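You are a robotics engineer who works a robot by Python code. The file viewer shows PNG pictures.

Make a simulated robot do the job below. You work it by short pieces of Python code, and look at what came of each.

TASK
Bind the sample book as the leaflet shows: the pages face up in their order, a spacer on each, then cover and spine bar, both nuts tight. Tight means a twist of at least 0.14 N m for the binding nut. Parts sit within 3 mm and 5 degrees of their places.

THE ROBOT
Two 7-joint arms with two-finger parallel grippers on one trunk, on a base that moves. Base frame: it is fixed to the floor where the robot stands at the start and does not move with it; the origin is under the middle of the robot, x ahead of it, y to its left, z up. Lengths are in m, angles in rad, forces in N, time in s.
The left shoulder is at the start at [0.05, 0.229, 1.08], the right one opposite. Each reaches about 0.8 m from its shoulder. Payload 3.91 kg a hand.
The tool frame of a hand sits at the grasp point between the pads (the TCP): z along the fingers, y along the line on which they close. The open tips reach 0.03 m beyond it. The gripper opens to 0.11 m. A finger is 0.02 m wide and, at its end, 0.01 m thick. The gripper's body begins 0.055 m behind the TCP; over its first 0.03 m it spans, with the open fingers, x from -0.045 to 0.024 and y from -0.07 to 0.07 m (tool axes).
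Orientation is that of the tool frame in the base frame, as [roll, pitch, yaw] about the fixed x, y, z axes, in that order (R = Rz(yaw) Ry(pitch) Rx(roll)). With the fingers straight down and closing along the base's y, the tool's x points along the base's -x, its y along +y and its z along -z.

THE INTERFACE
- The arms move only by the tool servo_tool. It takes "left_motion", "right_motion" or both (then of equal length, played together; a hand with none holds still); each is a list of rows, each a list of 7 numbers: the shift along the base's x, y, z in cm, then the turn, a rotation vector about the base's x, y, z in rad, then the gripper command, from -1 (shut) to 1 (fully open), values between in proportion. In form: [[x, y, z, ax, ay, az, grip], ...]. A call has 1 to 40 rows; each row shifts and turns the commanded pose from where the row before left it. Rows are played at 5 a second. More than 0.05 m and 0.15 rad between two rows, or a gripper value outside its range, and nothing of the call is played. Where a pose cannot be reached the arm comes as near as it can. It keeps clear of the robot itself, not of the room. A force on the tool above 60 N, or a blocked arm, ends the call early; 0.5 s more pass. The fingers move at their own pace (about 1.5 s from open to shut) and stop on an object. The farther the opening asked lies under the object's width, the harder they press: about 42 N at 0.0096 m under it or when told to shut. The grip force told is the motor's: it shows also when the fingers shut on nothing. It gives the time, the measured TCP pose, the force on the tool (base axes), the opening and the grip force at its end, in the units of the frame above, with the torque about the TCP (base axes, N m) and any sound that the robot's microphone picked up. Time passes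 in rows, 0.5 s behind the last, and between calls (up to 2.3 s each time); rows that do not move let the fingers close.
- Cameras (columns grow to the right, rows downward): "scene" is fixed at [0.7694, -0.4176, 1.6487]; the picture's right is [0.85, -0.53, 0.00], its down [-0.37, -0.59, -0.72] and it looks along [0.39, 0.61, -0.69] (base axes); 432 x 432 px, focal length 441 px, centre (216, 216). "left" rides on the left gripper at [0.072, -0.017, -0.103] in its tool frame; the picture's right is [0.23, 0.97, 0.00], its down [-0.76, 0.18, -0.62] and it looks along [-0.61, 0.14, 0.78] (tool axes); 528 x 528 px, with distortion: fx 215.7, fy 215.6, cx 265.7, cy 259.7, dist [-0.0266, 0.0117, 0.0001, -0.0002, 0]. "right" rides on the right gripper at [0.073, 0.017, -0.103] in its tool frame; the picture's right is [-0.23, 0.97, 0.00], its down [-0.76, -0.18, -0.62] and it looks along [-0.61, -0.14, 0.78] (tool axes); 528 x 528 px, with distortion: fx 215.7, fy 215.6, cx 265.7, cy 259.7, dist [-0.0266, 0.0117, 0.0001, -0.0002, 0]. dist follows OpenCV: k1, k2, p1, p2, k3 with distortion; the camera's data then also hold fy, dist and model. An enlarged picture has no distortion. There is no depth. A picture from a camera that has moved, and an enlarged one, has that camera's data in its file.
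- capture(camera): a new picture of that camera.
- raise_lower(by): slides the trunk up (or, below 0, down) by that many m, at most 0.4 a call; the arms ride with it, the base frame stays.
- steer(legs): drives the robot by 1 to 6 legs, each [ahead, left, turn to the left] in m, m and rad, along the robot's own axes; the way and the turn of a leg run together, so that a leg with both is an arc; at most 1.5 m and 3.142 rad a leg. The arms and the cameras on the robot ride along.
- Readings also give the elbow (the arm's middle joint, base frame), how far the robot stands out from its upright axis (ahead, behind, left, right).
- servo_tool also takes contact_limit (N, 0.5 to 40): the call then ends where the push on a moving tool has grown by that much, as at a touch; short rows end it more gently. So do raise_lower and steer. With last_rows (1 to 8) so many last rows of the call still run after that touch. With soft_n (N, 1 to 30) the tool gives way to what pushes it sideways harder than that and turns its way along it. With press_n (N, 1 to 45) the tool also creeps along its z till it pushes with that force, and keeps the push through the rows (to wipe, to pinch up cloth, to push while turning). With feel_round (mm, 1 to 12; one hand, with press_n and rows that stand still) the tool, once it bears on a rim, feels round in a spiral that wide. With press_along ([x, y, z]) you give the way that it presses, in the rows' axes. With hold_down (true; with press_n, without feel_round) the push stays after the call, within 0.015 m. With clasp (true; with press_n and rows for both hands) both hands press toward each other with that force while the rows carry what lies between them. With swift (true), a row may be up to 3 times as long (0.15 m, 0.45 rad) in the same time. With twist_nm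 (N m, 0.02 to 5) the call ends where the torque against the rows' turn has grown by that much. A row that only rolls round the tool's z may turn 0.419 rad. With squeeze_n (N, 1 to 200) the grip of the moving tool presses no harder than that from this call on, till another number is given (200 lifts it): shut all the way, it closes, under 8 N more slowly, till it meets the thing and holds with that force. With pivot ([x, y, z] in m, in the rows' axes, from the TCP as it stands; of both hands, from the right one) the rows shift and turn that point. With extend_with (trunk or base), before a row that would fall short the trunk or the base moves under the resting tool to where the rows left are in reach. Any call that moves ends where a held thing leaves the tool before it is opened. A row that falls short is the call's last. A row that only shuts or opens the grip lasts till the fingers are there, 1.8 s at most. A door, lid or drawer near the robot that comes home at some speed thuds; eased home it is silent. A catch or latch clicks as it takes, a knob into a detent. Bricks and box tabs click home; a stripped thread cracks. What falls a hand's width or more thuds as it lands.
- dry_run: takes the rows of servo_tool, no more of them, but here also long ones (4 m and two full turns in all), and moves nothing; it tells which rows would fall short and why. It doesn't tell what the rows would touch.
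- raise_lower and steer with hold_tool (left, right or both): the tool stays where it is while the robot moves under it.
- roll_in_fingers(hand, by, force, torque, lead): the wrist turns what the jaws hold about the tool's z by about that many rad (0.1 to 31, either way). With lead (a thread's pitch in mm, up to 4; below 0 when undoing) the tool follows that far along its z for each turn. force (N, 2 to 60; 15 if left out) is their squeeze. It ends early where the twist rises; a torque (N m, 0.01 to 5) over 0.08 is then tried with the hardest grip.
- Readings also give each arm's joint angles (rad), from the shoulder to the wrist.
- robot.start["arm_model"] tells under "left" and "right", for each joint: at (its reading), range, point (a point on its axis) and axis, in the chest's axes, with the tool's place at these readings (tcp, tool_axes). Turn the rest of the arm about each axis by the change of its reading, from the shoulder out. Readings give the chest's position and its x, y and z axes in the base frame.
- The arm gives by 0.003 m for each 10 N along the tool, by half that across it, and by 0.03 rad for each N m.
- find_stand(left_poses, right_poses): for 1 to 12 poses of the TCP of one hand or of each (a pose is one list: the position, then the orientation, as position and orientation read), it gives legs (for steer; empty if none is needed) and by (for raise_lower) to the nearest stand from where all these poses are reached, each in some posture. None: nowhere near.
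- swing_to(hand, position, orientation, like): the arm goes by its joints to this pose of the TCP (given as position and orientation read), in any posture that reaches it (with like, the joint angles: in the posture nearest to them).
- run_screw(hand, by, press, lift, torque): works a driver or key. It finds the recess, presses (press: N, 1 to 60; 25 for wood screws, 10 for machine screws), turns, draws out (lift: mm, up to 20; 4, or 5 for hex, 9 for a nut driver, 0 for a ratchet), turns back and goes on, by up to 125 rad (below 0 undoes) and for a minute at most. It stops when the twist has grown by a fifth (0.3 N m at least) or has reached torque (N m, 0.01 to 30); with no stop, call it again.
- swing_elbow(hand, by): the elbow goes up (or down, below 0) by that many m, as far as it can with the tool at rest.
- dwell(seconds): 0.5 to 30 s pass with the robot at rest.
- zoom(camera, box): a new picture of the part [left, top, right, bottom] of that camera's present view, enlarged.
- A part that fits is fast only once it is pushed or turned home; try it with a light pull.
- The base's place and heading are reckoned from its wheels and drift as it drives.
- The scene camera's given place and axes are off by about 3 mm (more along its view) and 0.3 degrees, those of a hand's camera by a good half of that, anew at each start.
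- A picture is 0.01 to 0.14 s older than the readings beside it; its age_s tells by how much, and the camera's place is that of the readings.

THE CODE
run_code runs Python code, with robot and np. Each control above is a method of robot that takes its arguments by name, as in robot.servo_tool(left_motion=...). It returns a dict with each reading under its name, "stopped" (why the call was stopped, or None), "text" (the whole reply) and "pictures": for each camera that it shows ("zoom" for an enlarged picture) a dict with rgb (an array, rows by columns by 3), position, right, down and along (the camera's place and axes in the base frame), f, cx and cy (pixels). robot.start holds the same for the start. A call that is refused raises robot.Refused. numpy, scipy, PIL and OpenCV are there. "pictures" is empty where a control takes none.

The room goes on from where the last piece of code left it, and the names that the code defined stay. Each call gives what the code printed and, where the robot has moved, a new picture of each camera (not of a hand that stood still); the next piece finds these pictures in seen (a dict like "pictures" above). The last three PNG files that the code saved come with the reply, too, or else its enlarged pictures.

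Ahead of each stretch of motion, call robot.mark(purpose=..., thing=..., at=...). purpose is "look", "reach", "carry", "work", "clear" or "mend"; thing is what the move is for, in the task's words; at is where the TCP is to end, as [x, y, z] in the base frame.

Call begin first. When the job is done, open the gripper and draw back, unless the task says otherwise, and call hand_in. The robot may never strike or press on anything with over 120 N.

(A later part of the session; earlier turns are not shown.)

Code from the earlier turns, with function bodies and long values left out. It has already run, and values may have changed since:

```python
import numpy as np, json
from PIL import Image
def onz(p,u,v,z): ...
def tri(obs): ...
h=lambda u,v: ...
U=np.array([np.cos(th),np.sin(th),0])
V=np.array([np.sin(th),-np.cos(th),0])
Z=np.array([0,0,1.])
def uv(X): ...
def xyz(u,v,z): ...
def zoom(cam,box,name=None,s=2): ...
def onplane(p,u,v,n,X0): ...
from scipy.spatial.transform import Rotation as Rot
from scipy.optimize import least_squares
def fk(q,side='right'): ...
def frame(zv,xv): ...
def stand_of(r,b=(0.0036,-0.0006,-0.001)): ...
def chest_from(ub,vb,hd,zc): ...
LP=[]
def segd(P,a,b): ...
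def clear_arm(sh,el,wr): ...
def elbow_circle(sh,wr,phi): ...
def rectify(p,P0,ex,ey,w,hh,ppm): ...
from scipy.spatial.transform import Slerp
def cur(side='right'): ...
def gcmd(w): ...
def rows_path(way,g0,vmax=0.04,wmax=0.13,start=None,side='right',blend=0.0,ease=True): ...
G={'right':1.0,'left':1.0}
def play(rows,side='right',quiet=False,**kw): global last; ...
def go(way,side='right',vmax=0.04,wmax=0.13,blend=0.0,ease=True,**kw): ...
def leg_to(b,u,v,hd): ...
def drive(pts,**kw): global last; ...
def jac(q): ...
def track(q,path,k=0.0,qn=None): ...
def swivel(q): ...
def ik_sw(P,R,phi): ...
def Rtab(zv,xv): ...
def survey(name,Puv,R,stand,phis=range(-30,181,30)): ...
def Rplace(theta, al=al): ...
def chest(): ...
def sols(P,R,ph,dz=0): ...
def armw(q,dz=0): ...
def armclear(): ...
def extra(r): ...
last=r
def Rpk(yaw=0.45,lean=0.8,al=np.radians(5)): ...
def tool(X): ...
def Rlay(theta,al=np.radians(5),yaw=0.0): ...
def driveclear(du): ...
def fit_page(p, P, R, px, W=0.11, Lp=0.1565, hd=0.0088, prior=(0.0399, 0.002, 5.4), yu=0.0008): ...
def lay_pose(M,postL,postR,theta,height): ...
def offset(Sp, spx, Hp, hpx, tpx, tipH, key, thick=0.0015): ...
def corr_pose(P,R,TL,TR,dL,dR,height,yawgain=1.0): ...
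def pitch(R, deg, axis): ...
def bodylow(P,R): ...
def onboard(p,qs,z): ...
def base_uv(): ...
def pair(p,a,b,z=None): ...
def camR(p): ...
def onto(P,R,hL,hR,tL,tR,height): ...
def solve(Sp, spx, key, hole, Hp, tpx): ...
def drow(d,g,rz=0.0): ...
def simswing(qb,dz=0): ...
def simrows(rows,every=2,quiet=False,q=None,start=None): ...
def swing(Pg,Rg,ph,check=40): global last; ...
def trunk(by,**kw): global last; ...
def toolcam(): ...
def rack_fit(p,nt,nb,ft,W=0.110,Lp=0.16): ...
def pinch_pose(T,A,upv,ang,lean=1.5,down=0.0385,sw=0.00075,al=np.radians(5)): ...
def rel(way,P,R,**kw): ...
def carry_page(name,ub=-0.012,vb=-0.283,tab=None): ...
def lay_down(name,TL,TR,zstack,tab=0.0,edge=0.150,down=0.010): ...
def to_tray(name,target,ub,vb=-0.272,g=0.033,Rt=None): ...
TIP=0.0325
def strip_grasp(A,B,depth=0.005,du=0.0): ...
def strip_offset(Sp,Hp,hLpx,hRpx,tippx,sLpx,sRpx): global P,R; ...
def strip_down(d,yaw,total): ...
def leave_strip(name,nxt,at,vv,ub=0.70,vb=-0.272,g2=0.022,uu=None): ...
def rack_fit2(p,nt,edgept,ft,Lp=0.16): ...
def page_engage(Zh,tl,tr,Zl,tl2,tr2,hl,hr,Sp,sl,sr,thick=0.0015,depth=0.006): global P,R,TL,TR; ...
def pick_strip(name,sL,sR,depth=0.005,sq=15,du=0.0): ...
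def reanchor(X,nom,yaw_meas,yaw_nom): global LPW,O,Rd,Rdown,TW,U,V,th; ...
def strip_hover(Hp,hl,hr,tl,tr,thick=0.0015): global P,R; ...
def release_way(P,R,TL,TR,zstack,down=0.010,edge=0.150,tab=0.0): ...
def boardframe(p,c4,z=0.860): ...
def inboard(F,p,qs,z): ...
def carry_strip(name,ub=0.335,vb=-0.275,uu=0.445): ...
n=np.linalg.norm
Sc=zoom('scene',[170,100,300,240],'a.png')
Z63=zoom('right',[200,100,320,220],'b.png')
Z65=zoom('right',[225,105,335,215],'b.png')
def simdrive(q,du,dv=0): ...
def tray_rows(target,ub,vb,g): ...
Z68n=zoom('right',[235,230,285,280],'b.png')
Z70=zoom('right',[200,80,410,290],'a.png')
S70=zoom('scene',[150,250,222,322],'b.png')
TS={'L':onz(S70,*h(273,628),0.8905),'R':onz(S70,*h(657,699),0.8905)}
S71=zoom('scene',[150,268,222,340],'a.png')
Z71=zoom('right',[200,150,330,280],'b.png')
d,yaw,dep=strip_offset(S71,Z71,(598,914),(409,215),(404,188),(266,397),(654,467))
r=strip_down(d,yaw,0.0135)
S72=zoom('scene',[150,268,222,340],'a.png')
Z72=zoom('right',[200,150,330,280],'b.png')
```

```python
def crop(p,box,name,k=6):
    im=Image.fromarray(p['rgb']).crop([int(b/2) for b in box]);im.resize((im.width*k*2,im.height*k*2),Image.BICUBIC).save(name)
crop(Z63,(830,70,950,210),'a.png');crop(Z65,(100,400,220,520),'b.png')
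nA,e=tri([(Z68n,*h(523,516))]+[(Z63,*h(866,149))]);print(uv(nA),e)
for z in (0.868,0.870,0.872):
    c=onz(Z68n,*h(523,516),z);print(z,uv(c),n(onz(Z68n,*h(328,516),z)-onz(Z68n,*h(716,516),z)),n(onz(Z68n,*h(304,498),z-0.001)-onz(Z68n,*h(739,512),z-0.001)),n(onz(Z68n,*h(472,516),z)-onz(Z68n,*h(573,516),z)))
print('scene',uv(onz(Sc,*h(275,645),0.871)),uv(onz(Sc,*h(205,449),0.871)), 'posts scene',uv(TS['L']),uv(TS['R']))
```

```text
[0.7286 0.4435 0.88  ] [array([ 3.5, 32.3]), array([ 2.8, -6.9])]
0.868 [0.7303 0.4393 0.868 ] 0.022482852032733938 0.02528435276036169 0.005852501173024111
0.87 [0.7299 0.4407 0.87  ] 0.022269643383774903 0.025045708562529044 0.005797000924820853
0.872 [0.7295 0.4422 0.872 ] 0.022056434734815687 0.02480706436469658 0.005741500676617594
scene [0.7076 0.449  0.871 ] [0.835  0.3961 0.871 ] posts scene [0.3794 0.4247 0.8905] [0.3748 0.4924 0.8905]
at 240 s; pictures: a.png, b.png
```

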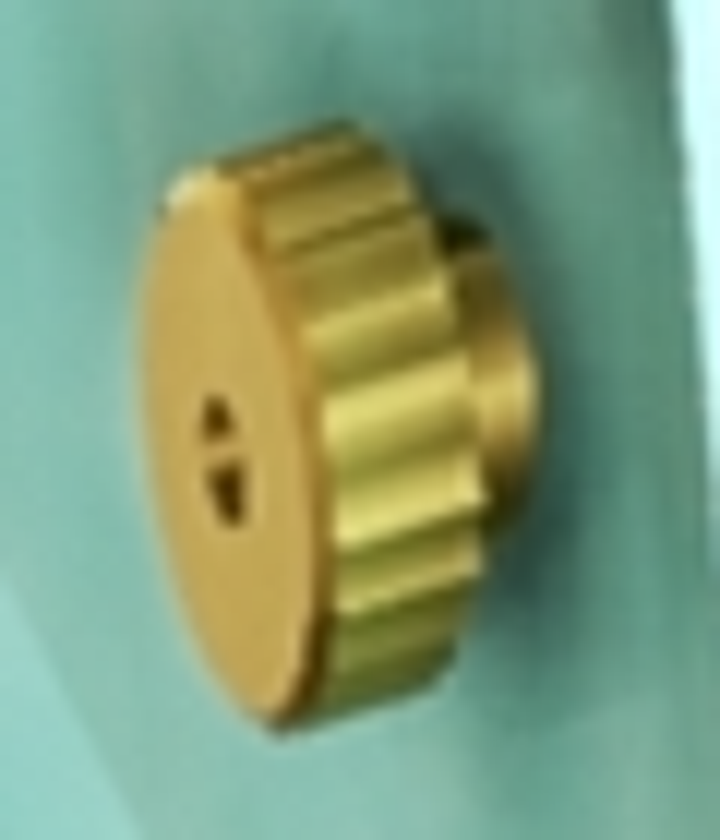

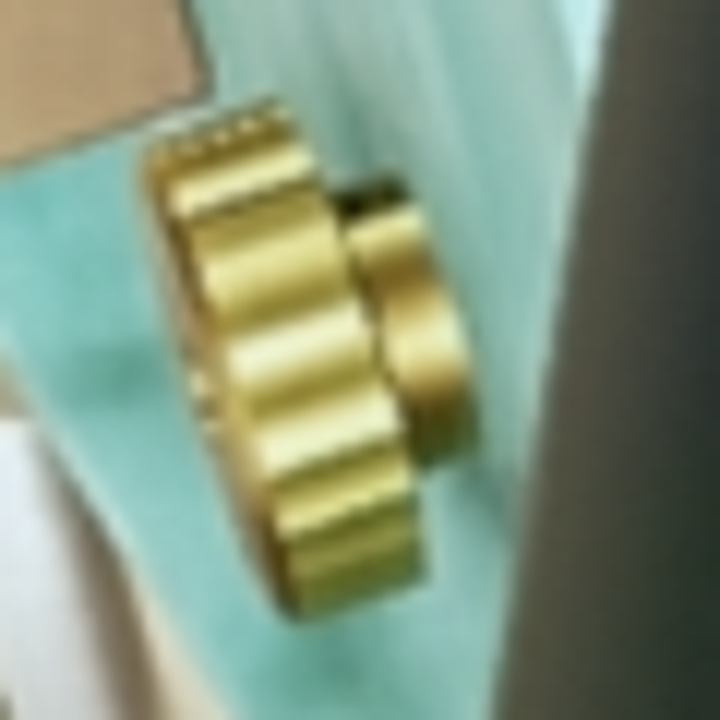

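```python
Rxu=Rtab([0,0,-1],[1,0,0])
def simseq(ub,vb,zc,q0,way,verbose=True):
    C,Rb=chest_from(ub,vb,0.0,zc);q=np.array(q0,float);out=[]
    p,R_,pts,_=fk(q);P0,R0=Rb@p+C,Rb@R_
    for nm,Pg,Rg in way:
        N=max(3,int(n(Pg-P0)/0.02));sl=Slerp([0,1],Rot.from_matrix([R0,Rg]));mc=1e9;mD=0
        for t in np.linspace(0,1,N+1)[1:]:
            q=track(q,[(Rb.T@(P0+(Pg-P0)*t-C),Rb.T@sl(t).as_matrix())]);pts=fk(q)[2]@Rb.T+C
            mc=min(mc,int(1000*clear_arm(pts[1],pts[3],pts[5])));mD=max(mD,n(pts[1]-pts[5]))
        P0,R0=Pg,Rg;out.append((nm,mc,round(mD,3),round(swivel(q))))
        if verbose: print('  ',out[-1],q.round(2))
    return out
q0=last['right_joint angles']
P,R=cur();qq=simrows(rows_path([(P+0.06*Z,R,0)],0),quiet=True)['q']
way=[('aboveA',xyz(0.735,0.44,0.96),Rxu),('A',xyz(0.735,0.44,0.897),Rxu),('upA',xyz(0.735,0.44,0.96),Rxu),('aboveL',xyz(0.407,0.4356,0.96),Rxu),('L',xyz(0.407,0.4356,0.913),Rxu),('upL',xyz(0.407,0.4356,0.96),Rxu),('aboveB',xyz(0.86,0.38,0.96),Rxu),('B',xyz(0.86,0.38,0.897),Rxu),('upB',xyz(0.86,0.38,0.96),Rxu),('aboveR',xyz(0.407,0.504,0.96),Rxu),('R',xyz(0.407,0.504,0.913),Rxu)]
for ub,zc in [(0.46,1.162),(0.50,1.162),(0.54,1.162),(0.50,1.22),(0.54,1.22),(0.50,1.27)]:
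    print(ub,zc,simseq(ub,-0.270,zc,qq,way,False))
```

```text
0.46 1.162 [('aboveA', 67, np.float64(0.531), -10), ('A', 80, np.float64(0.536), -9), ('upA', 89, np.float64(0.534), -10), ('aboveL', 60, np.float64(0.523), -10), ('L', 48, np.float64(0.491), -10), ('upL', 56, np.float64(0.489), -10), ('aboveB', 48, np.float64(0.548), -15), ('B', 167, np.float64(0.553), -15), ('upB', 172, np.float64(0.55), -14), ('aboveR', 64, np.float64(0.555), -17), ('R', 48, np.float64(0.558), -18)]
0.5 1.162 [('aboveA', 72, np.float64(0.515), -9), ('A', 93, np.float64(0.521), -8), ('upA', 101, np.float64(0.518), -9), ('aboveL', 61, np.float64(0.508), -12), ('L', 45, np.float64(0.501), -12), ('upL', 53, np.float64(0.499), -12), ('aboveB', 49, np.float64(0.523), -14), ('B', 185, np.float64(0.528), -14), ('upB', 189, np.float64(0.526), -14), ('aboveR', 67, np.float64(0.564), -20), ('R', 40, np.float64(0.567), -22)]
0.54 1.162 [('aboveA', 87, np.float64(0.509), -9), ('A', 104, np.float64(0.508), -8), ('upA', 111, np.float64(0.505), -9), ('aboveL', 61, np.float64(0.511), -13), ('L', 41, np.float64(0.514), -14), ('upL', 50, np.float64(0.512), -13), ('aboveB', 50, np.float64(0.501), -14), ('B', 199, np.float64(0.506), -13), ('upB', 203, np.float64(0.503), -14), ('aboveR', 59, np.float64(0.575), -24), ('R', 29, np.float64(0.578), -25)]
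0.5 1.22 [('aboveA', 109, np.float64(0.52), -7), ('A', 98, np.float64(0.532), -6), ('upA', 106, np.float64(0.527), -7), ('aboveL', 69, np.float64(0.513), -17), ('L', 54, np.float64(0.511), -18), ('upL', 63, np.float64(0.508), -16), ('aboveB', 55, np.float64(0.527), -11), ('B', 187, np.float64(0.539), -12), ('upB', 193, np.float64(0.535), -11), ('aboveR', 76, np.float64(0.568), -31), ('R', 45, np.float64(0.575), -36)]
0.54 1.22 [('aboveA', 121, np.float64(0.509), -7), ('A', 108, np.float64(0.52), -5), ('upA', 116, np.float64(0.515), -7), ('aboveL', 69, np.float64(0.515), -20), ('L', 50, np.float64(0.524), -22), ('upL', 59, np.float64(0.52), -20), ('aboveB', 56, np.float64(0.506), -11), ('B', 202, np.float64(0.518), -11), ('upB', 207, np.float64(0.513), -11), ('aboveR', 63, np.float64(0.579), -45), ('R', 31, np.float64(0.587), -43)]
0.5 1.27 [('aboveA', 127, np.float64(0.529), -5), ('A', 99, np.float64(0.547), -3), ('upA', 109, np.float64(0.54), -4), ('aboveL', 74, np.float64(0.522), -23), ('L', 58, np.float64(0.525), -26), ('upL', 67, np.float64(0.52), -23), ('aboveB', 58, np.float64(0.536), -9), ('B', 188, np.float64(0.554), -10), ('upB', 194, np.float64(0.547), -9), ('aboveR', 82, np.float64(0.576), -43), ('R', 43, np.float64(0.588), -48)]
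at 240 s; pictures: none, as the robot has not moved
```

```python
S73=zoom('scene',[168,295,204,331],'a.png');Z73=zoom('right',[225,195,305,275],'b.png')
```

```text
at 240 s; pictures: a.png, b.png
```

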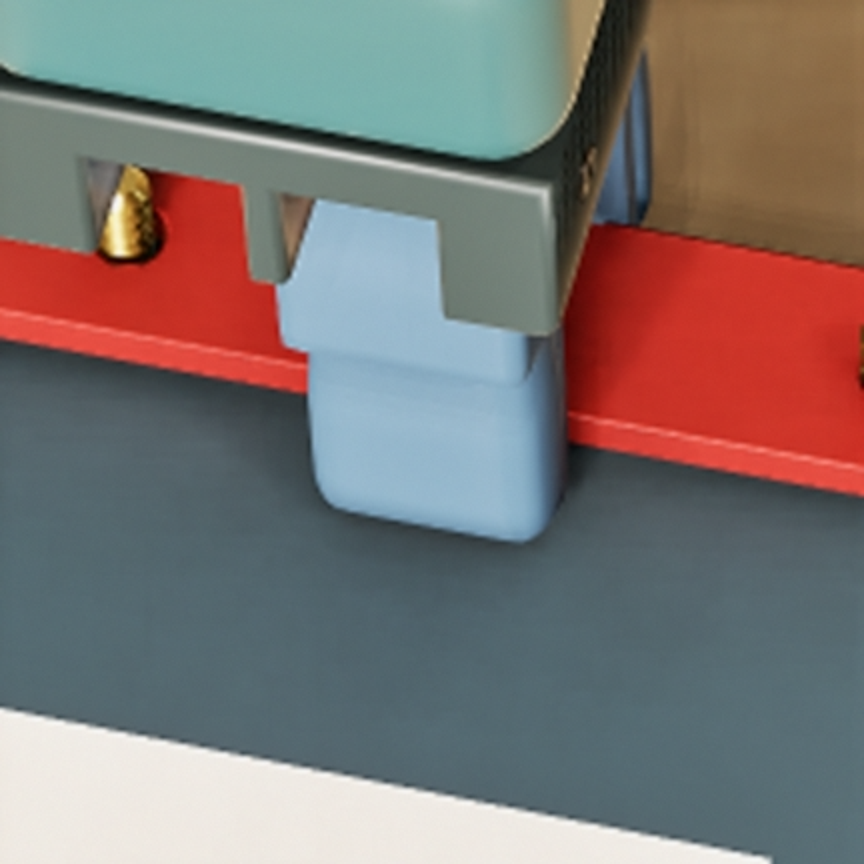

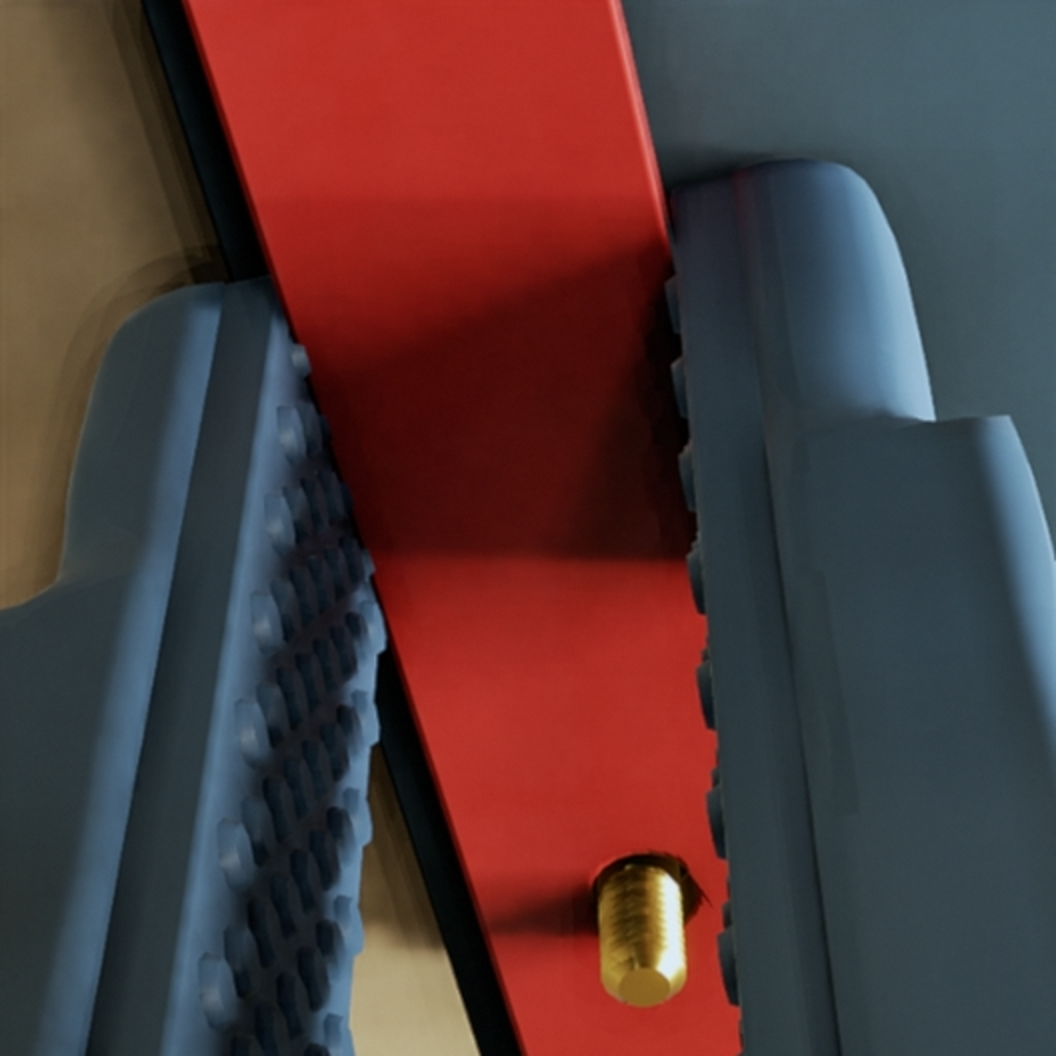

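```python
P,R=toolcam();hL,hR=pair(Z72,(598,914),(409,215));print(tool(hL),tool(hR))
for q in [(276,300),(384,625),(672,250)]: print(tool(onz(Z73,*h(*q),hL[2])))
# scene: finger silhouette against the bar
zb=0.8905-(0.8905-hL[2])
cs=[onz(S72,*h(*q),hL[2]) for q in [(148,466),(773,580)]];E=(cs[1]-cs[0])/n(cs[1]-cs[0]);N=np.cross(Z,E);mid=(cs[0]+cs[1])/2;print('bar len',n(cs[1]-cs[0]))
a=onplane(S73,*h(309,400),N,mid-0.009*N);b=onplane(S73,*h(567,410),N,mid-0.0005*N);print((a-mid)@E,(b-mid)@E)
LPW=np.array([xyz(*p) for p in LP])+0.008*U+0.005*V
ub,vb=0.458,-0.267;du=ub-base_uv()[0];dv=vb-base_uv()[1];P,R=cur();g=gcmd(0.026)
rows=[drow([0,0,0.0005],g),drow([0,0,0.0005],g),drow([0,0,0.006],g)]
Pc=xyz(0.734-du,0.441-dv,0.965)
rows+=rows_path([(P+0.035*Z,R,g),(Pc,Rxu,gcmd(0.036))],g,start=(P+0.007*Z,R),vmax=0.035,wmax=0.145,blend=0.7)
s=simrows(rows);print(s,simdrive(s['q'],du,dv))
```

```text
L [0.4065 0.4357 0.8813] R [0.4058 0.5038 0.8813] yaw -0.54 len 0.0681
[-0.0335 -0.0005  0.0278] [ 0.0346 -0.0005  0.0278]
[ 0.0089 -0.0108  0.0277]
[-0.0116 -0.0106  0.0277]
[0.007  0.0094 0.0278]
bar len 0.11027577115049614
-0.012407886886771927 0.007592040271930676
0 tip [0.405 0.47  0.88 ] low 0.964 D 0.517 [-0.65  2.1  -1.41  1.26  0.66  0.91 -0.34] 42
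2 tip [0.405 0.47  0.886] low 0.971 D 0.516 [-0.64  2.11 -1.43  1.26  0.66  0.92 -0.34] 46
4 tip [0.418 0.468 0.915] low 1.0 D 0.512 [-0.62  2.18 -1.45  1.29  0.64  0.96 -0.41] 61
6 tip [0.455 0.462 0.919] low 1.004 D 0.509 [-0.62  2.23 -1.36  1.3   0.56  0.94 -0.57] 61
8 tip [0.493 0.456 0.923] low 1.008 D 0.509 [-0.62  2.27 -1.26  1.31  0.47  0.92 -0.73] 59
10 tip [0.531 0.45  0.927] low 1.011 D 0.512 [-0.63  2.3  -1.16  1.29  0.38  0.92 -0.89] 57
12 tip [0.568 0.444 0.93 ] low 1.015 D 0.517 [-0.64  2.32 -1.06  1.25  0.3   0.93 -1.04] 54
14 tip [0.606 0.438 0.934] low 1.019 D 0.526 [-0.67  2.32 -0.95  1.2   0.21  0.95 -1.2 ] 50
15 tip [0.616 0.436 0.935] low 1.02 D 0.528 [-0.68  2.32 -0.92  1.19  0.19  0.96 -1.24] 50
{'rows': 16, 'minclear': 42, 'swivel': -9, 'maxD': np.float64(0.528), 'q': array([-0.68,  2.32, -0.92,  1.19,  0.19,  0.96, -1.24])} 49
at 240 s; pictures: none, as the robot has not moved
```

```python
AX=np.array([-0.0015,-0.0005,0.0])
robot.mark(purpose='clear',thing='spine bar',at=(P+0.035*Z).tolist())
r=play(rows[:3],squeeze_n=200,quiet=True) if False else None
robot.mark(purpose='reach',thing='nut',at=xyz(0.734,0.441,0.897).tolist())
r=play(rows,squeeze_n=200);print(armclear(),driveclear(du));assert not r['stopped'] and driveclear(du)>35
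r=drive([(ub,vb,0.0)]);print(armclear())
S74=zoom('scene',[150,268,222,340],'a.png');Z74=zoom('right',[205,110,305,210],'b.png')
```

```text
right_position=[1.1407, 0.2531, 0.9637]; right_orientation=[-3.14, 0.002, 0.861]; right_elbow=[0.9012, 0.3487, 1.3094]; right_joint angles=[-0.693, 2.335, -0.923, 1.189, 0.215, 0.967, -1.255]; right_wrist_force=[0.0, 0.2, -0.1]; right_moment=[0.0, -0.02, 0.03]; right_gripper_width=0.0353; right_grip_force=0.1; robot x, y, heading=[0.4247, 0.505, 0.863]; chest position=[0.4281, 0.5059, 1.162]; stands out=[0.577, 0.295, 0.456, 0.763]; stopped=None
   TCP uv [0.616  0.4347 0.9637] elbow uv [0.5321 0.1909 1.3094] base uv [ 0.3394 -0.2721] 0.2
   >> ["right joints allow a turn about the tool's z of: [4.538, -2.269]", 'stops so far: 1']
{'clear': 50, 'swivel': np.float64(-10.0), 'D': np.float64(0.528)} 50
right_position=[1.221, 0.3354, 0.964]; right_orientation=[-3.139, 0.001, 0.856]; right_elbow=[0.9855, 0.4314, 1.3063]; right_joint angles=[-0.693, 2.337, -0.925, 1.19, 0.213, 0.967, -1.255]; right_wrist_force=[0.4, 0.1, 0.4]; right_moment=[0.0, 0.01, -0.01]; right_gripper_width=0.0353; right_grip_force=0.0; robot x, y, heading=[0.5054, 0.5935, 0.857]; chest position=[0.5085, 0.5925, 1.1615]; stands out=[0.576, 0.295, 0.456, 0.763]; stopped=None
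   TCP uv [0.7307 0.4418 0.964 ] elbow uv [0.6497 0.2008 1.3063] base uv [ 0.4591 -0.2687] -0.15
[[0.119, -0.005, -0.003]] 245.9 ['stops so far: 1']
{'clear': 102, 'swivel': np.float64(-10.2), 'D': np.float64(0.528)}
at 246 s; pictures: scene, right, left, a.png, b.png
```

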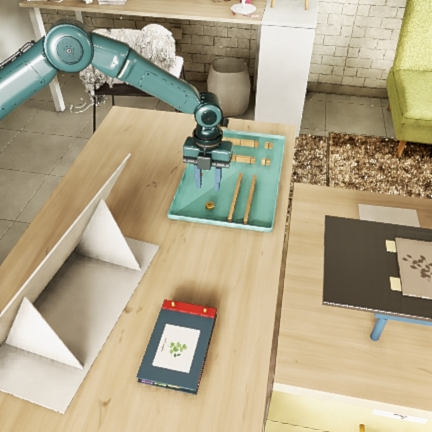

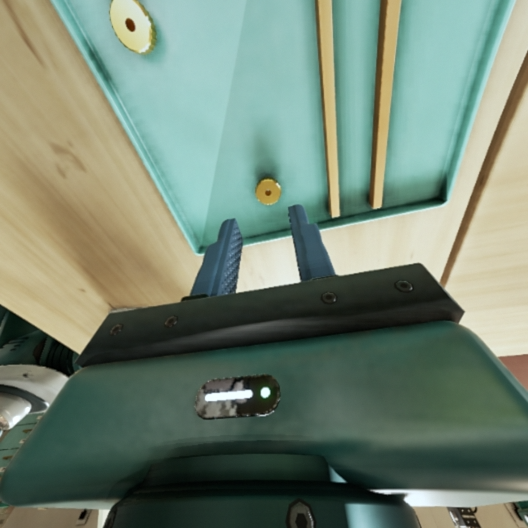

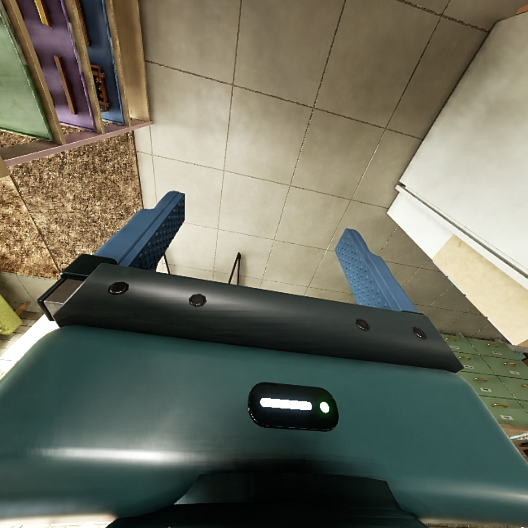

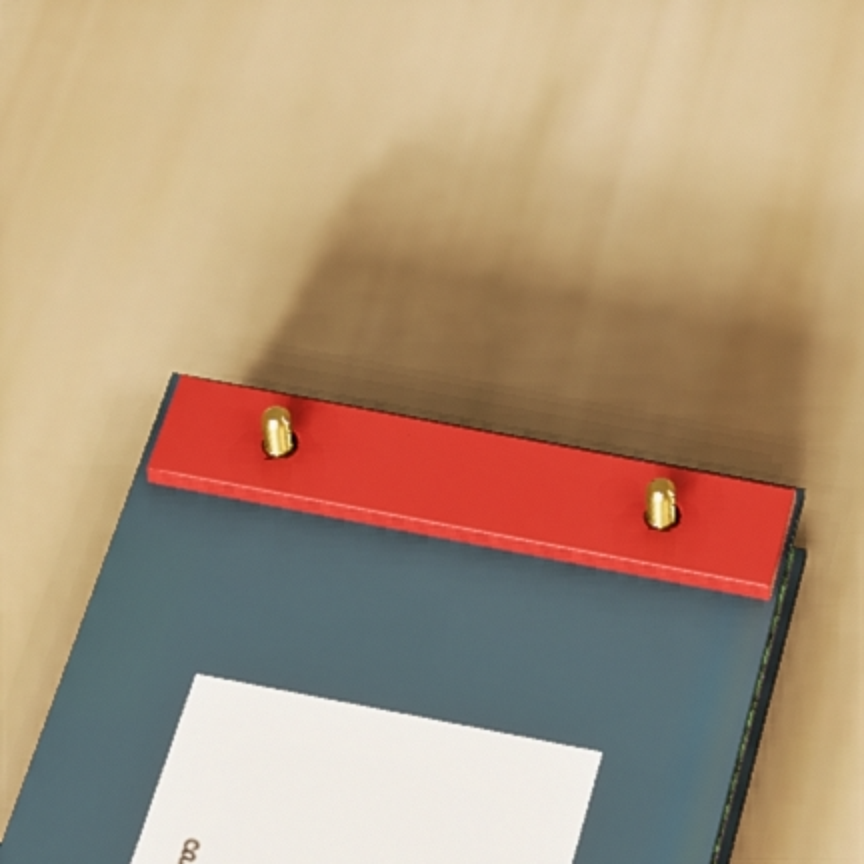

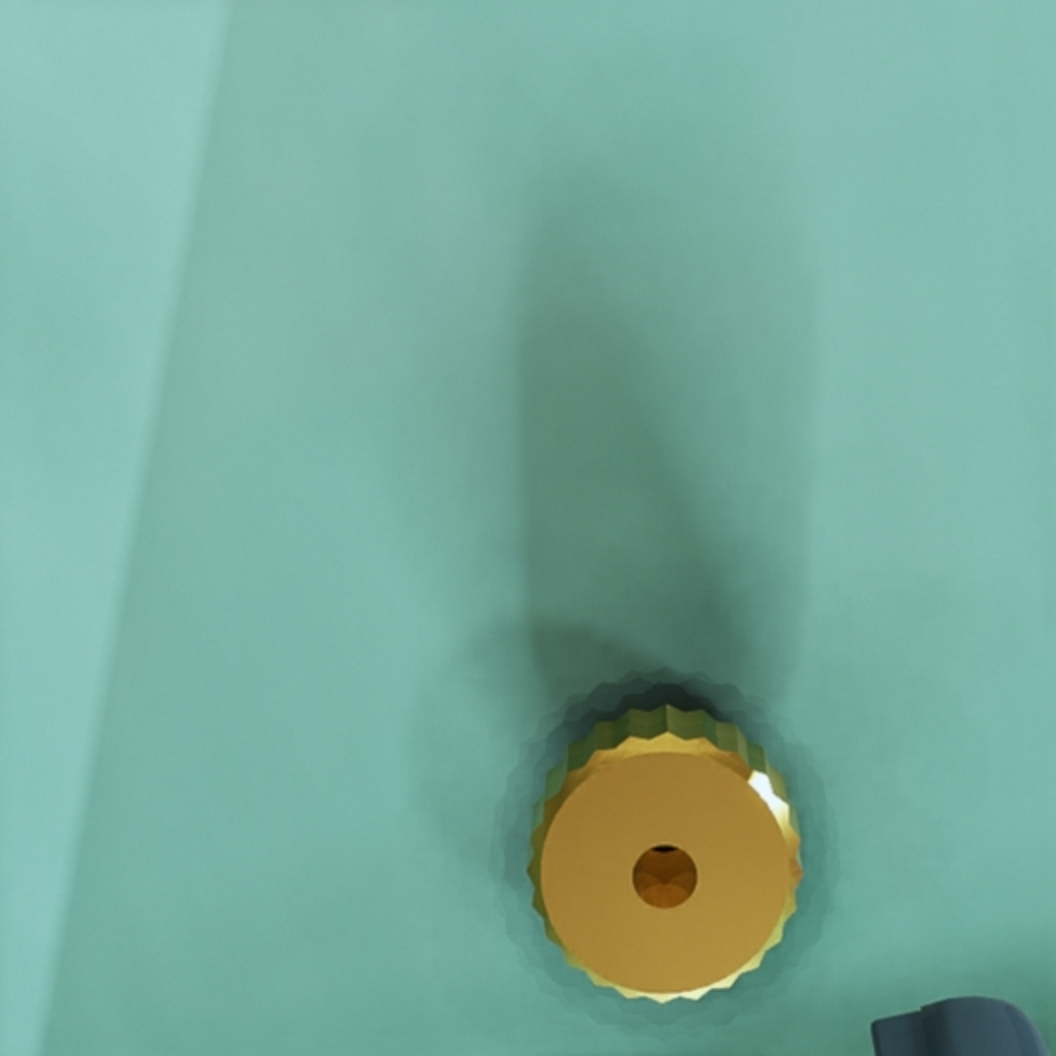

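```python
TS={'L':onz(S74,*h(277,412),0.8905),'R':onz(S74,*h(661,485),0.8905)}
Z74b=zoom('right',[248,171,288,211],'a.png');Z74B=zoom('right',[90,0,170,80],'c.png')
P,R=toolcam();NA=onz(Z74,*h(665,877),0.873);print(uv(NA),uv(P))
Rg=frame(-Z,R[:,0])
def nut_pose(N,depth=0.009,Rg=None): return N+Z*(TIP-depth)-Rg@AX
Pg=nut_pose(NA,Rg=Rg);g=G['right']
rows=rel([(Pg+0.016*Z,Rg,g)],P,R,vmax=0.02);print(simrows(rows,quiet=True))
r=play(rows)
Z75=zoom('right',[235,195,285,245],'b.png')
```

```text
[0.7302 0.4435 0.873 ] [0.7322 0.441  0.964 ]
{'rows': 4, 'minclear': 78, 'swivel': -10, 'maxD': np.float64(0.533), 'q': array([-0.81,  2.25, -0.82,  1.15,  0.21,  0.88, -1.26])}
right_position=[1.2216, 0.3333, 0.9132]; right_orientation=[-3.139, 0.003, 0.856]; right_elbow=[0.9945, 0.4219, 1.2781]; right_joint angles=[-0.798, 2.25, -0.817, 1.161, 0.192, 0.881, -1.243]; right_wrist_force=[-0.6, 0.5, 0.3]; right_moment=[0.0, -0.03, -0.02]; right_gripper_width=0.0353; right_grip_force=0.1; robot x, y, heading=[0.5056, 0.5937, 0.857]; chest position=[0.5089, 0.5929, 1.1615]; stands out=[0.576, 0.295, 0.456, 0.765]; stopped=None
   TCP uv [0.7295 0.4437 0.9132] elbow uv [0.6484 0.2138 1.2781] base uv [ 0.4594 -0.2687] -0.15
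   >> ["right joints allow a turn about the tool's z of: [4.538, -2.269]", 'stops so far: 1']
at 247 s; pictures: scene, right, a.png, c.png, b.png
```

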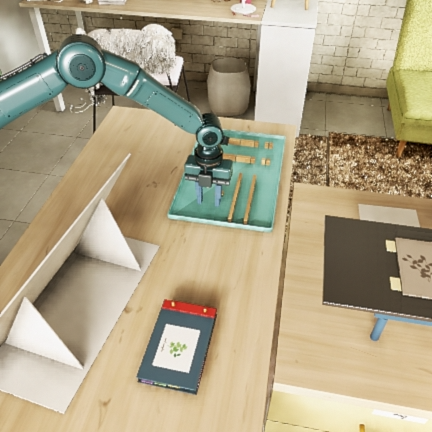

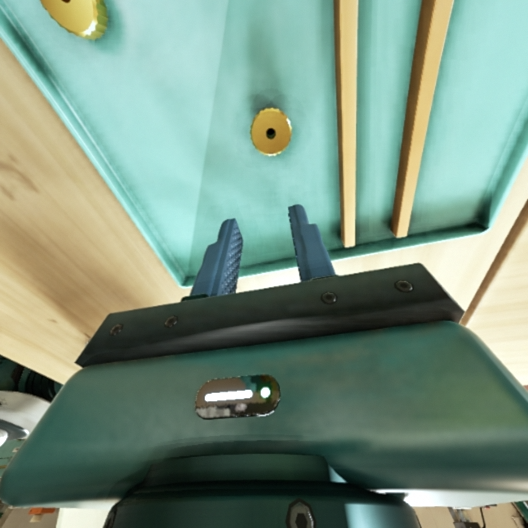

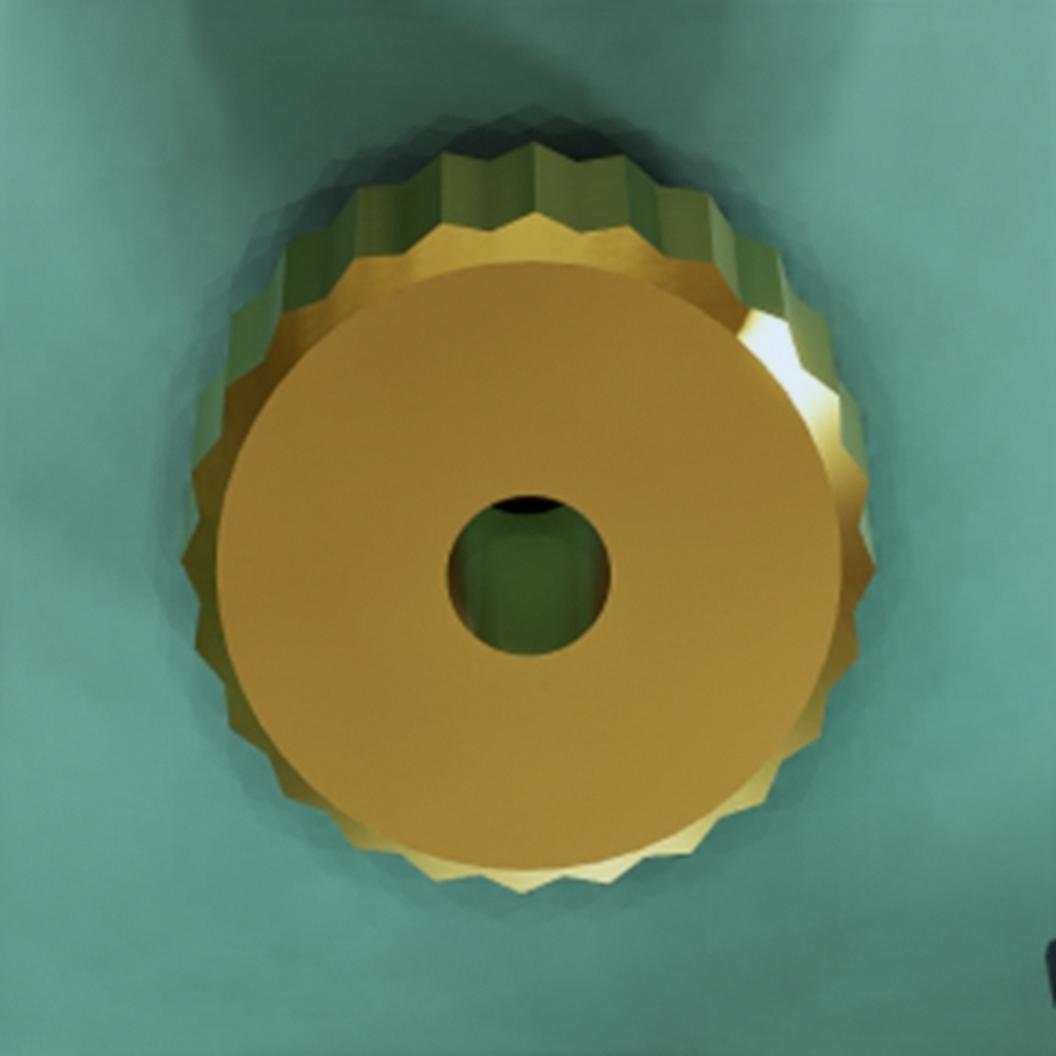

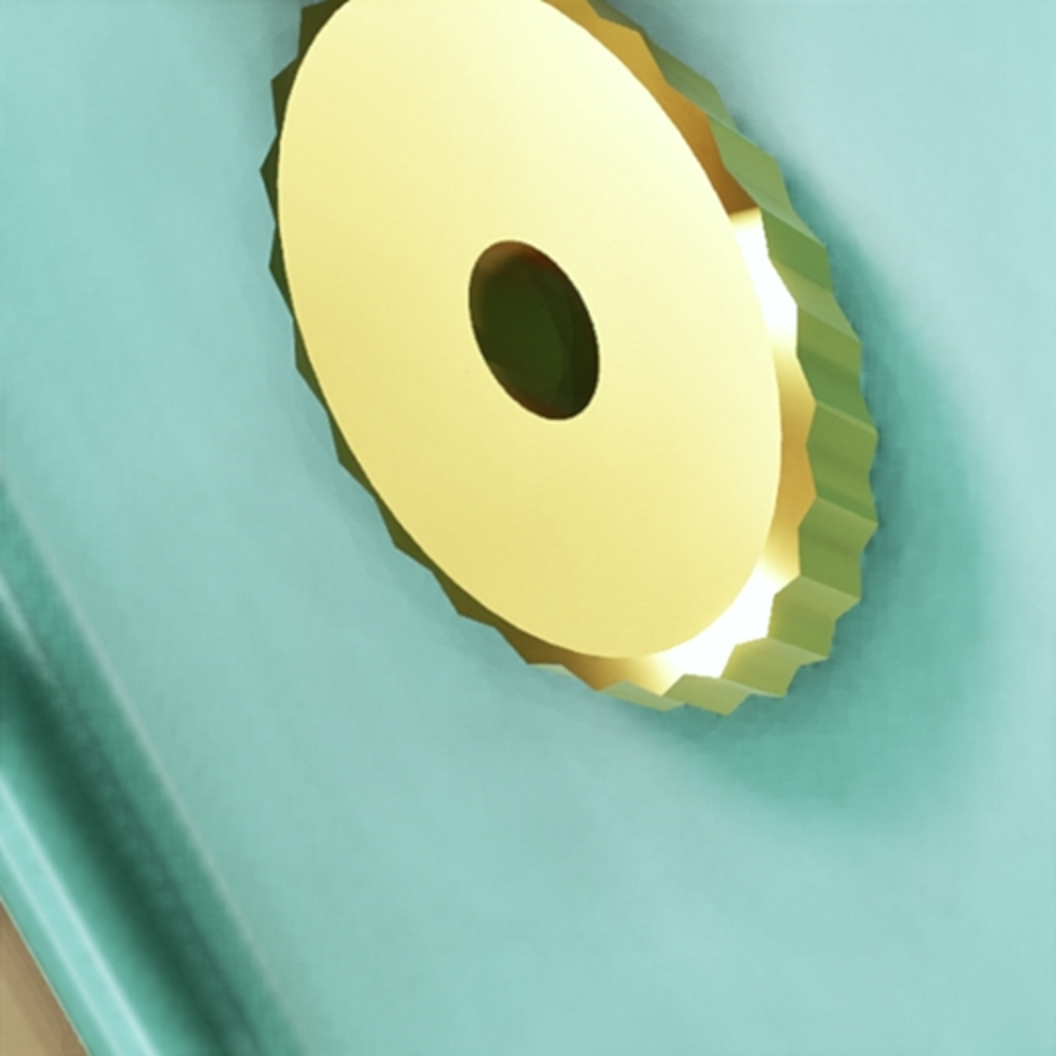

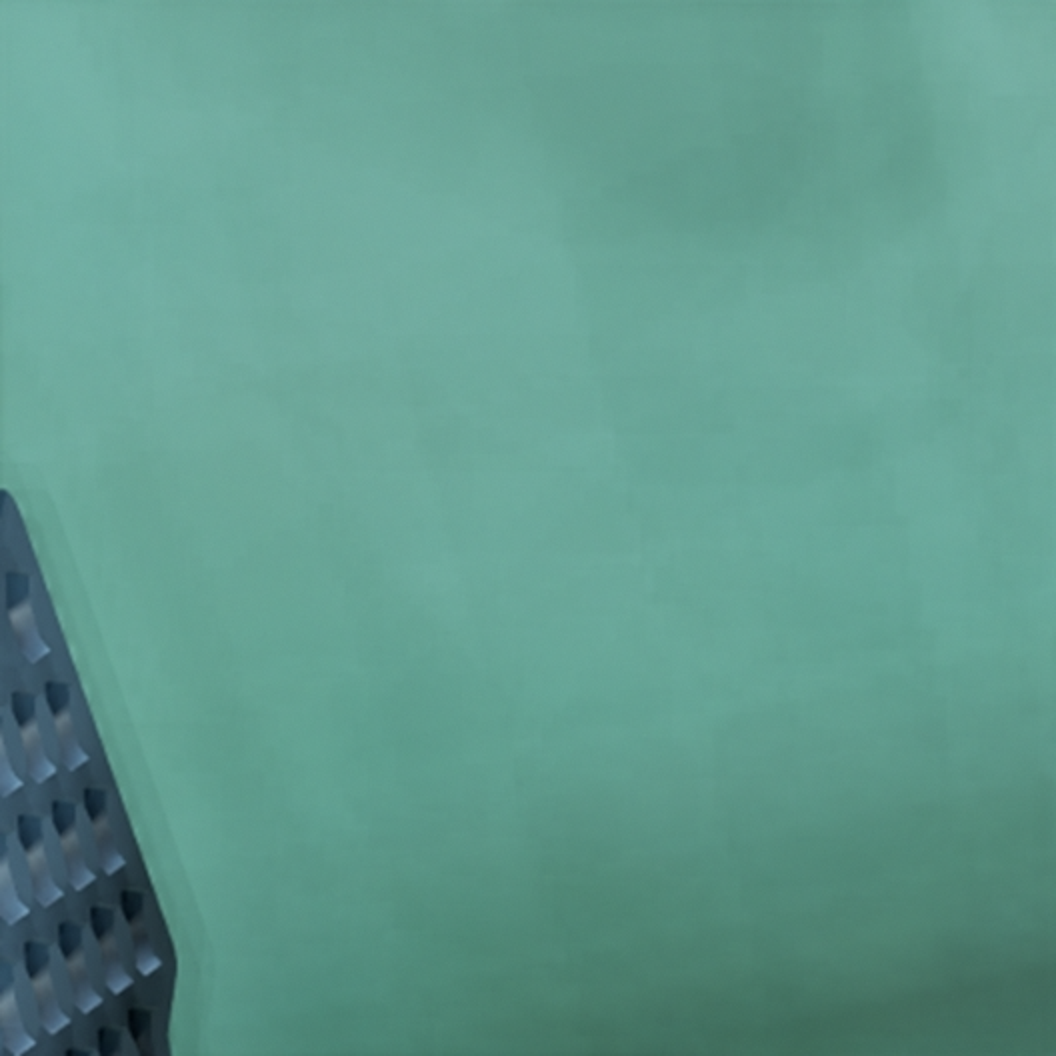

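```python
print(last['text'])
pc=robot.capture(camera='right')['pictures']['right'];print({k:v for k,v in pc.items() if k!='rgb'});Image.fromarray(pc['rgb']).save('a.png')
Z76=zoom('right',[230,90,320,180],'b.png');S76=zoom('scene',[170,150,250,230],'c.png')
```

```text
time: 247.1
left_position: [0.6596, 1.161, 1.2041]
left_orientation: [3.141, -0.001, -2.281]
left_wrist_force: [-0.3, 0.0, 0.3]
left_moment: [-0.03, -0.03, -0.03]
left_gripper_width: 0.1102
left_grip_force: 0.2
left_joint angles: [1.955, 0.616, -1.44, 1.152, 1.73, -2.016, 0.595]
left_elbow: [0.4053, 1.0716, 1.2613]
right_position: [1.2216, 0.3333, 0.9132]
right_orientation: [-3.139, 0.003, 0.856]
right_wrist_force: [-0.6, 0.5, 0.3]
right_moment: [0.0, -0.03, -0.02]
right_gripper_width: 0.0353
right_grip_force: 0.1
right_joint angles: [-0.798, 2.25, -0.817, 1.161, 0.192, 0.881, -1.243]
right_elbow: [0.9945, 0.4219, 1.2781]
right joints allow a turn about the tool's z of: [4.538, -2.269]
trunk travel left (down, up): [-0.381, 0.122]
robot x, y, heading: [0.5056, 0.5937, 0.857]
stands out: [0.576, 0.295, 0.456, 0.765]
chest position: [0.5089, 0.5929, 1.1615]
chest axes: [[0.6547, 0.7559, 0.0], [-0.7559, 0.6547, 0.0001], [0.0001, 0.0, 1.0]]
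stops so far: 1
{'position': array([1.2832, 0.3771, 1.0149]), 'right': array([ 5.861e-01, -8.103e-01,  5.000e-04]), 'down': array([-0.6321, -0.4569,  0.6258]), 'along': array([-0.5069, -0.3671, -0.78  ]), 'f': 215.7, 'cx': 265.7, 'cy': 259.7, 'fy': 215.6, 'dist': array([-0.0266,  0.0117,  0.0001, -0.0002,  0.    ]), 'model': 'radial', 'age_s': 0.036}
at 247 s; pictures: a.png, b.png, c.png
```

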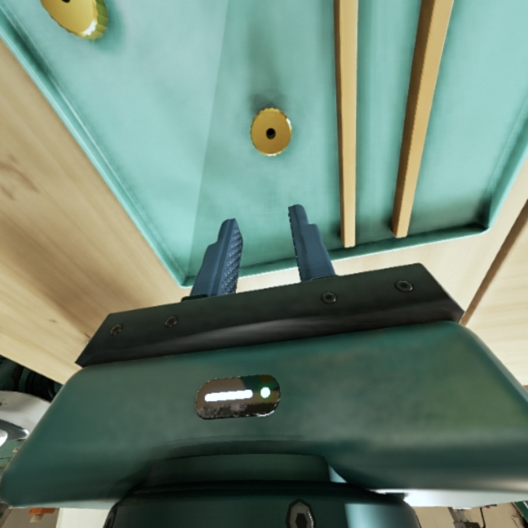

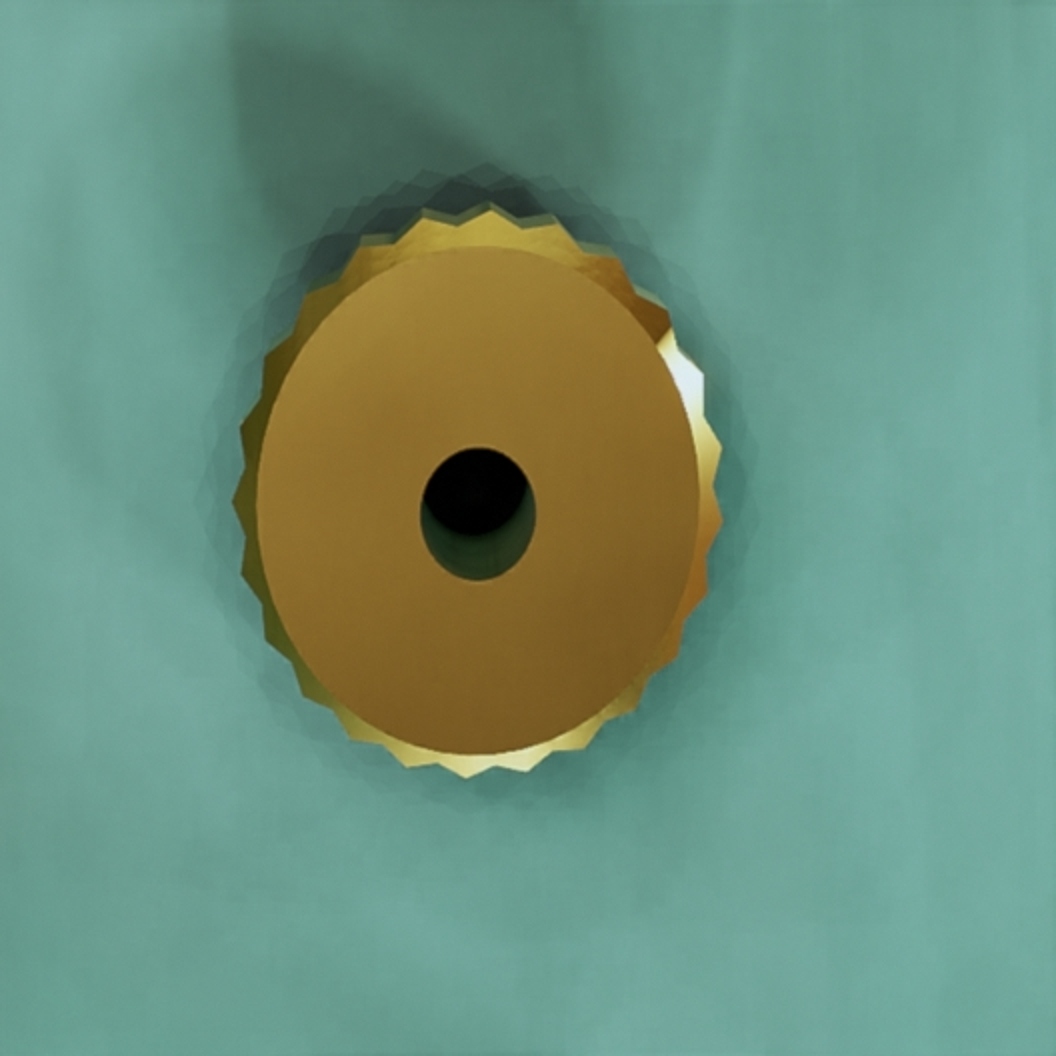

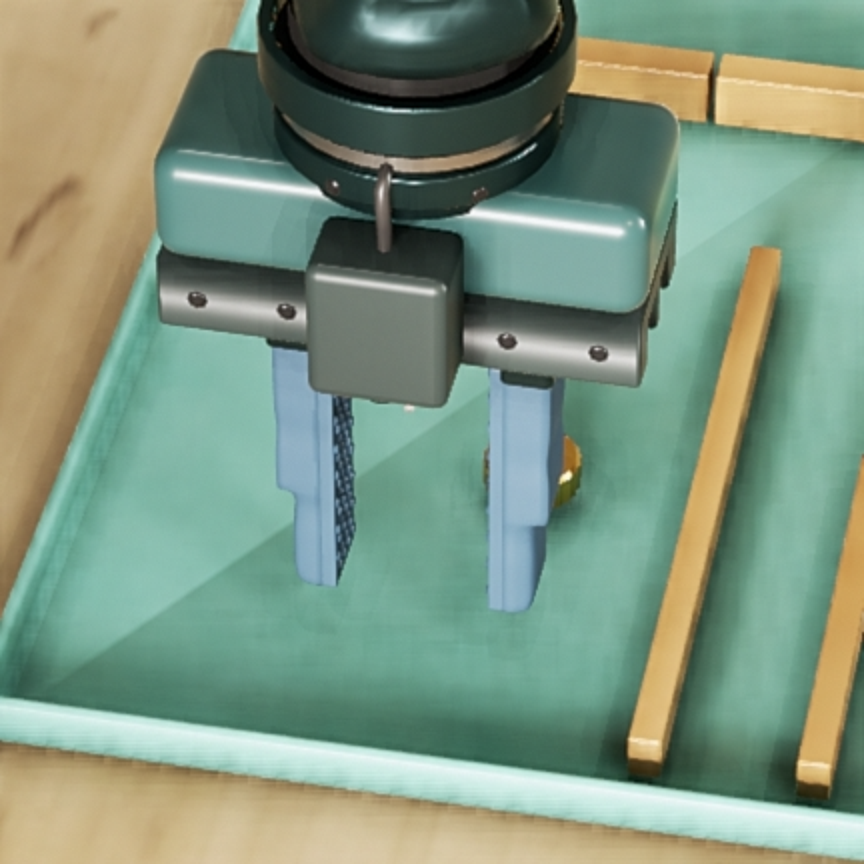

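```python
def circ(p,pts,z):
    X=np.array([onz(p,*h(*q),z) for q in pts])
    s=least_squares(lambda a:n(X[:,:2]-a[:2],axis=1)-a[2],np.r_[X[:,:2].mean(0),0.01],x_scale=1e-3);return np.r_[s.x[:2],z],2*s.x[2],s.fun
pa=[(218,570),(840,562),(530,261),(525,870)];pb=[(258,500),(699,495),(481,247),(474,754)]
for z in (0.868,0.871,0.873,0.876,0.88):
    a=circ(Z74b,pa,z);b=circ(Z76,pb,z);print(z,uv(a[0]),round(a[1],5),uv(b[0]),round(b[1],5),uv(onz(Z76,*h(478,513),z)))
print('scene',uv(onz(S76,*h(532,455),0.871)),uv(onz(Sc,*h(275,645),0.871)))
# nut B from the two views
Z76B=zoom('right',[30,0,120,90],'a.png')
```

```text
0.868 [0.7283 0.4431 0.868 ] 0.0225 [0.7816 0.4599 0.868 ] 0.02273 [0.7817 0.4599 0.868 ]
0.871 [0.7294 0.4434 0.871 ] 0.02216 [0.782  0.4599 0.871 ] 0.02226 [0.7821 0.4599 0.871 ]
0.873 [0.7302 0.4435 0.873 ] 0.02194 [0.7823 0.4599 0.873 ] 0.02195 [0.7824 0.4599 0.873 ]
0.876 [0.7313 0.4438 0.876 ] 0.0216 [0.7828 0.46   0.876 ] 0.02149 [0.7828 0.46   0.876 ]
0.88 [0.7329 0.4441 0.88  ] 0.02115 [0.7833 0.46   0.88  ] 0.02087 [0.7834 0.46   0.88  ]
scene [0.7604 0.4673 0.871 ] [0.7076 0.449  0.871 ]
at 247 s; pictures: a.png
```

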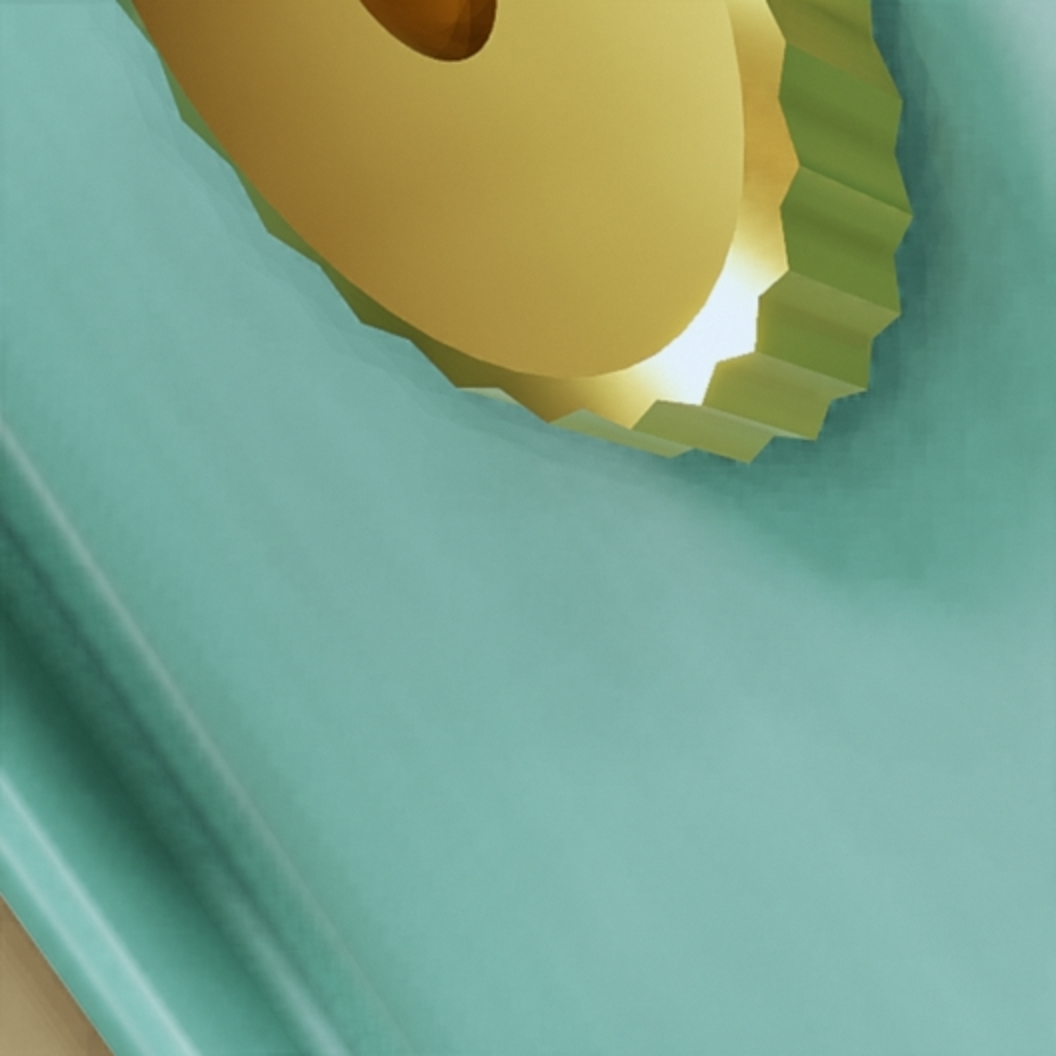

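```python
NA=circ(Z76,pb,0.873)[0];P,R=toolcam();Rg=frame(-Z,R[:,0]);Pg=nut_pose(NA,Rg=Rg);g=G['right']
robot.mark(purpose='mend',thing='nut',at=Pg.tolist())
rows=rel([((P+Pg+0.016*Z)/2+0.004*Z,Rg,g),(Pg+0.014*Z,Rg,g)],P,R,vmax=0.018,blend=0.7);print(simrows(rows,quiet=True))
r=play(rows)
Z77=zoom('right',[230,185,300,255],'a.png')
```

```text
{'rows': 5, 'minclear': 81, 'swivel': -10, 'maxD': np.float64(0.57), 'q': array([-1.03,  2.22, -0.62,  0.87,  0.2 ,  1.03, -1.15])}
right_position=[1.2707, 0.3614, 0.9123]; right_orientation=[-3.137, 0.003, 0.856]; right_elbow=[1.0141, 0.4344, 1.2361]; right_joint angles=[-1.038, 2.213, -0.609, 0.848, 0.183, 1.047, -1.141]; right_wrist_force=[-0.8, 0.2, -0.1]; right_moment=[0.01, 0.01, 0.04]; right_gripper_width=0.0353; right_grip_force=0.0; robot x, y, heading=[0.5057, 0.5937, 0.857]; chest position=[0.509, 0.5929, 1.1615]; stands out=[0.577, 0.295, 0.456, 0.783]; stopped=None
   TCP uv [0.7829 0.4625 0.9123] elbow uv [0.6707 0.2205 1.2361] base uv [ 0.4595 -0.2686] -0.15
   >> ["right joints allow a turn about the tool's z of: [4.189, -2.094]", 'stops so far: 1']
at 248 s; pictures: scene, right, a.png
```

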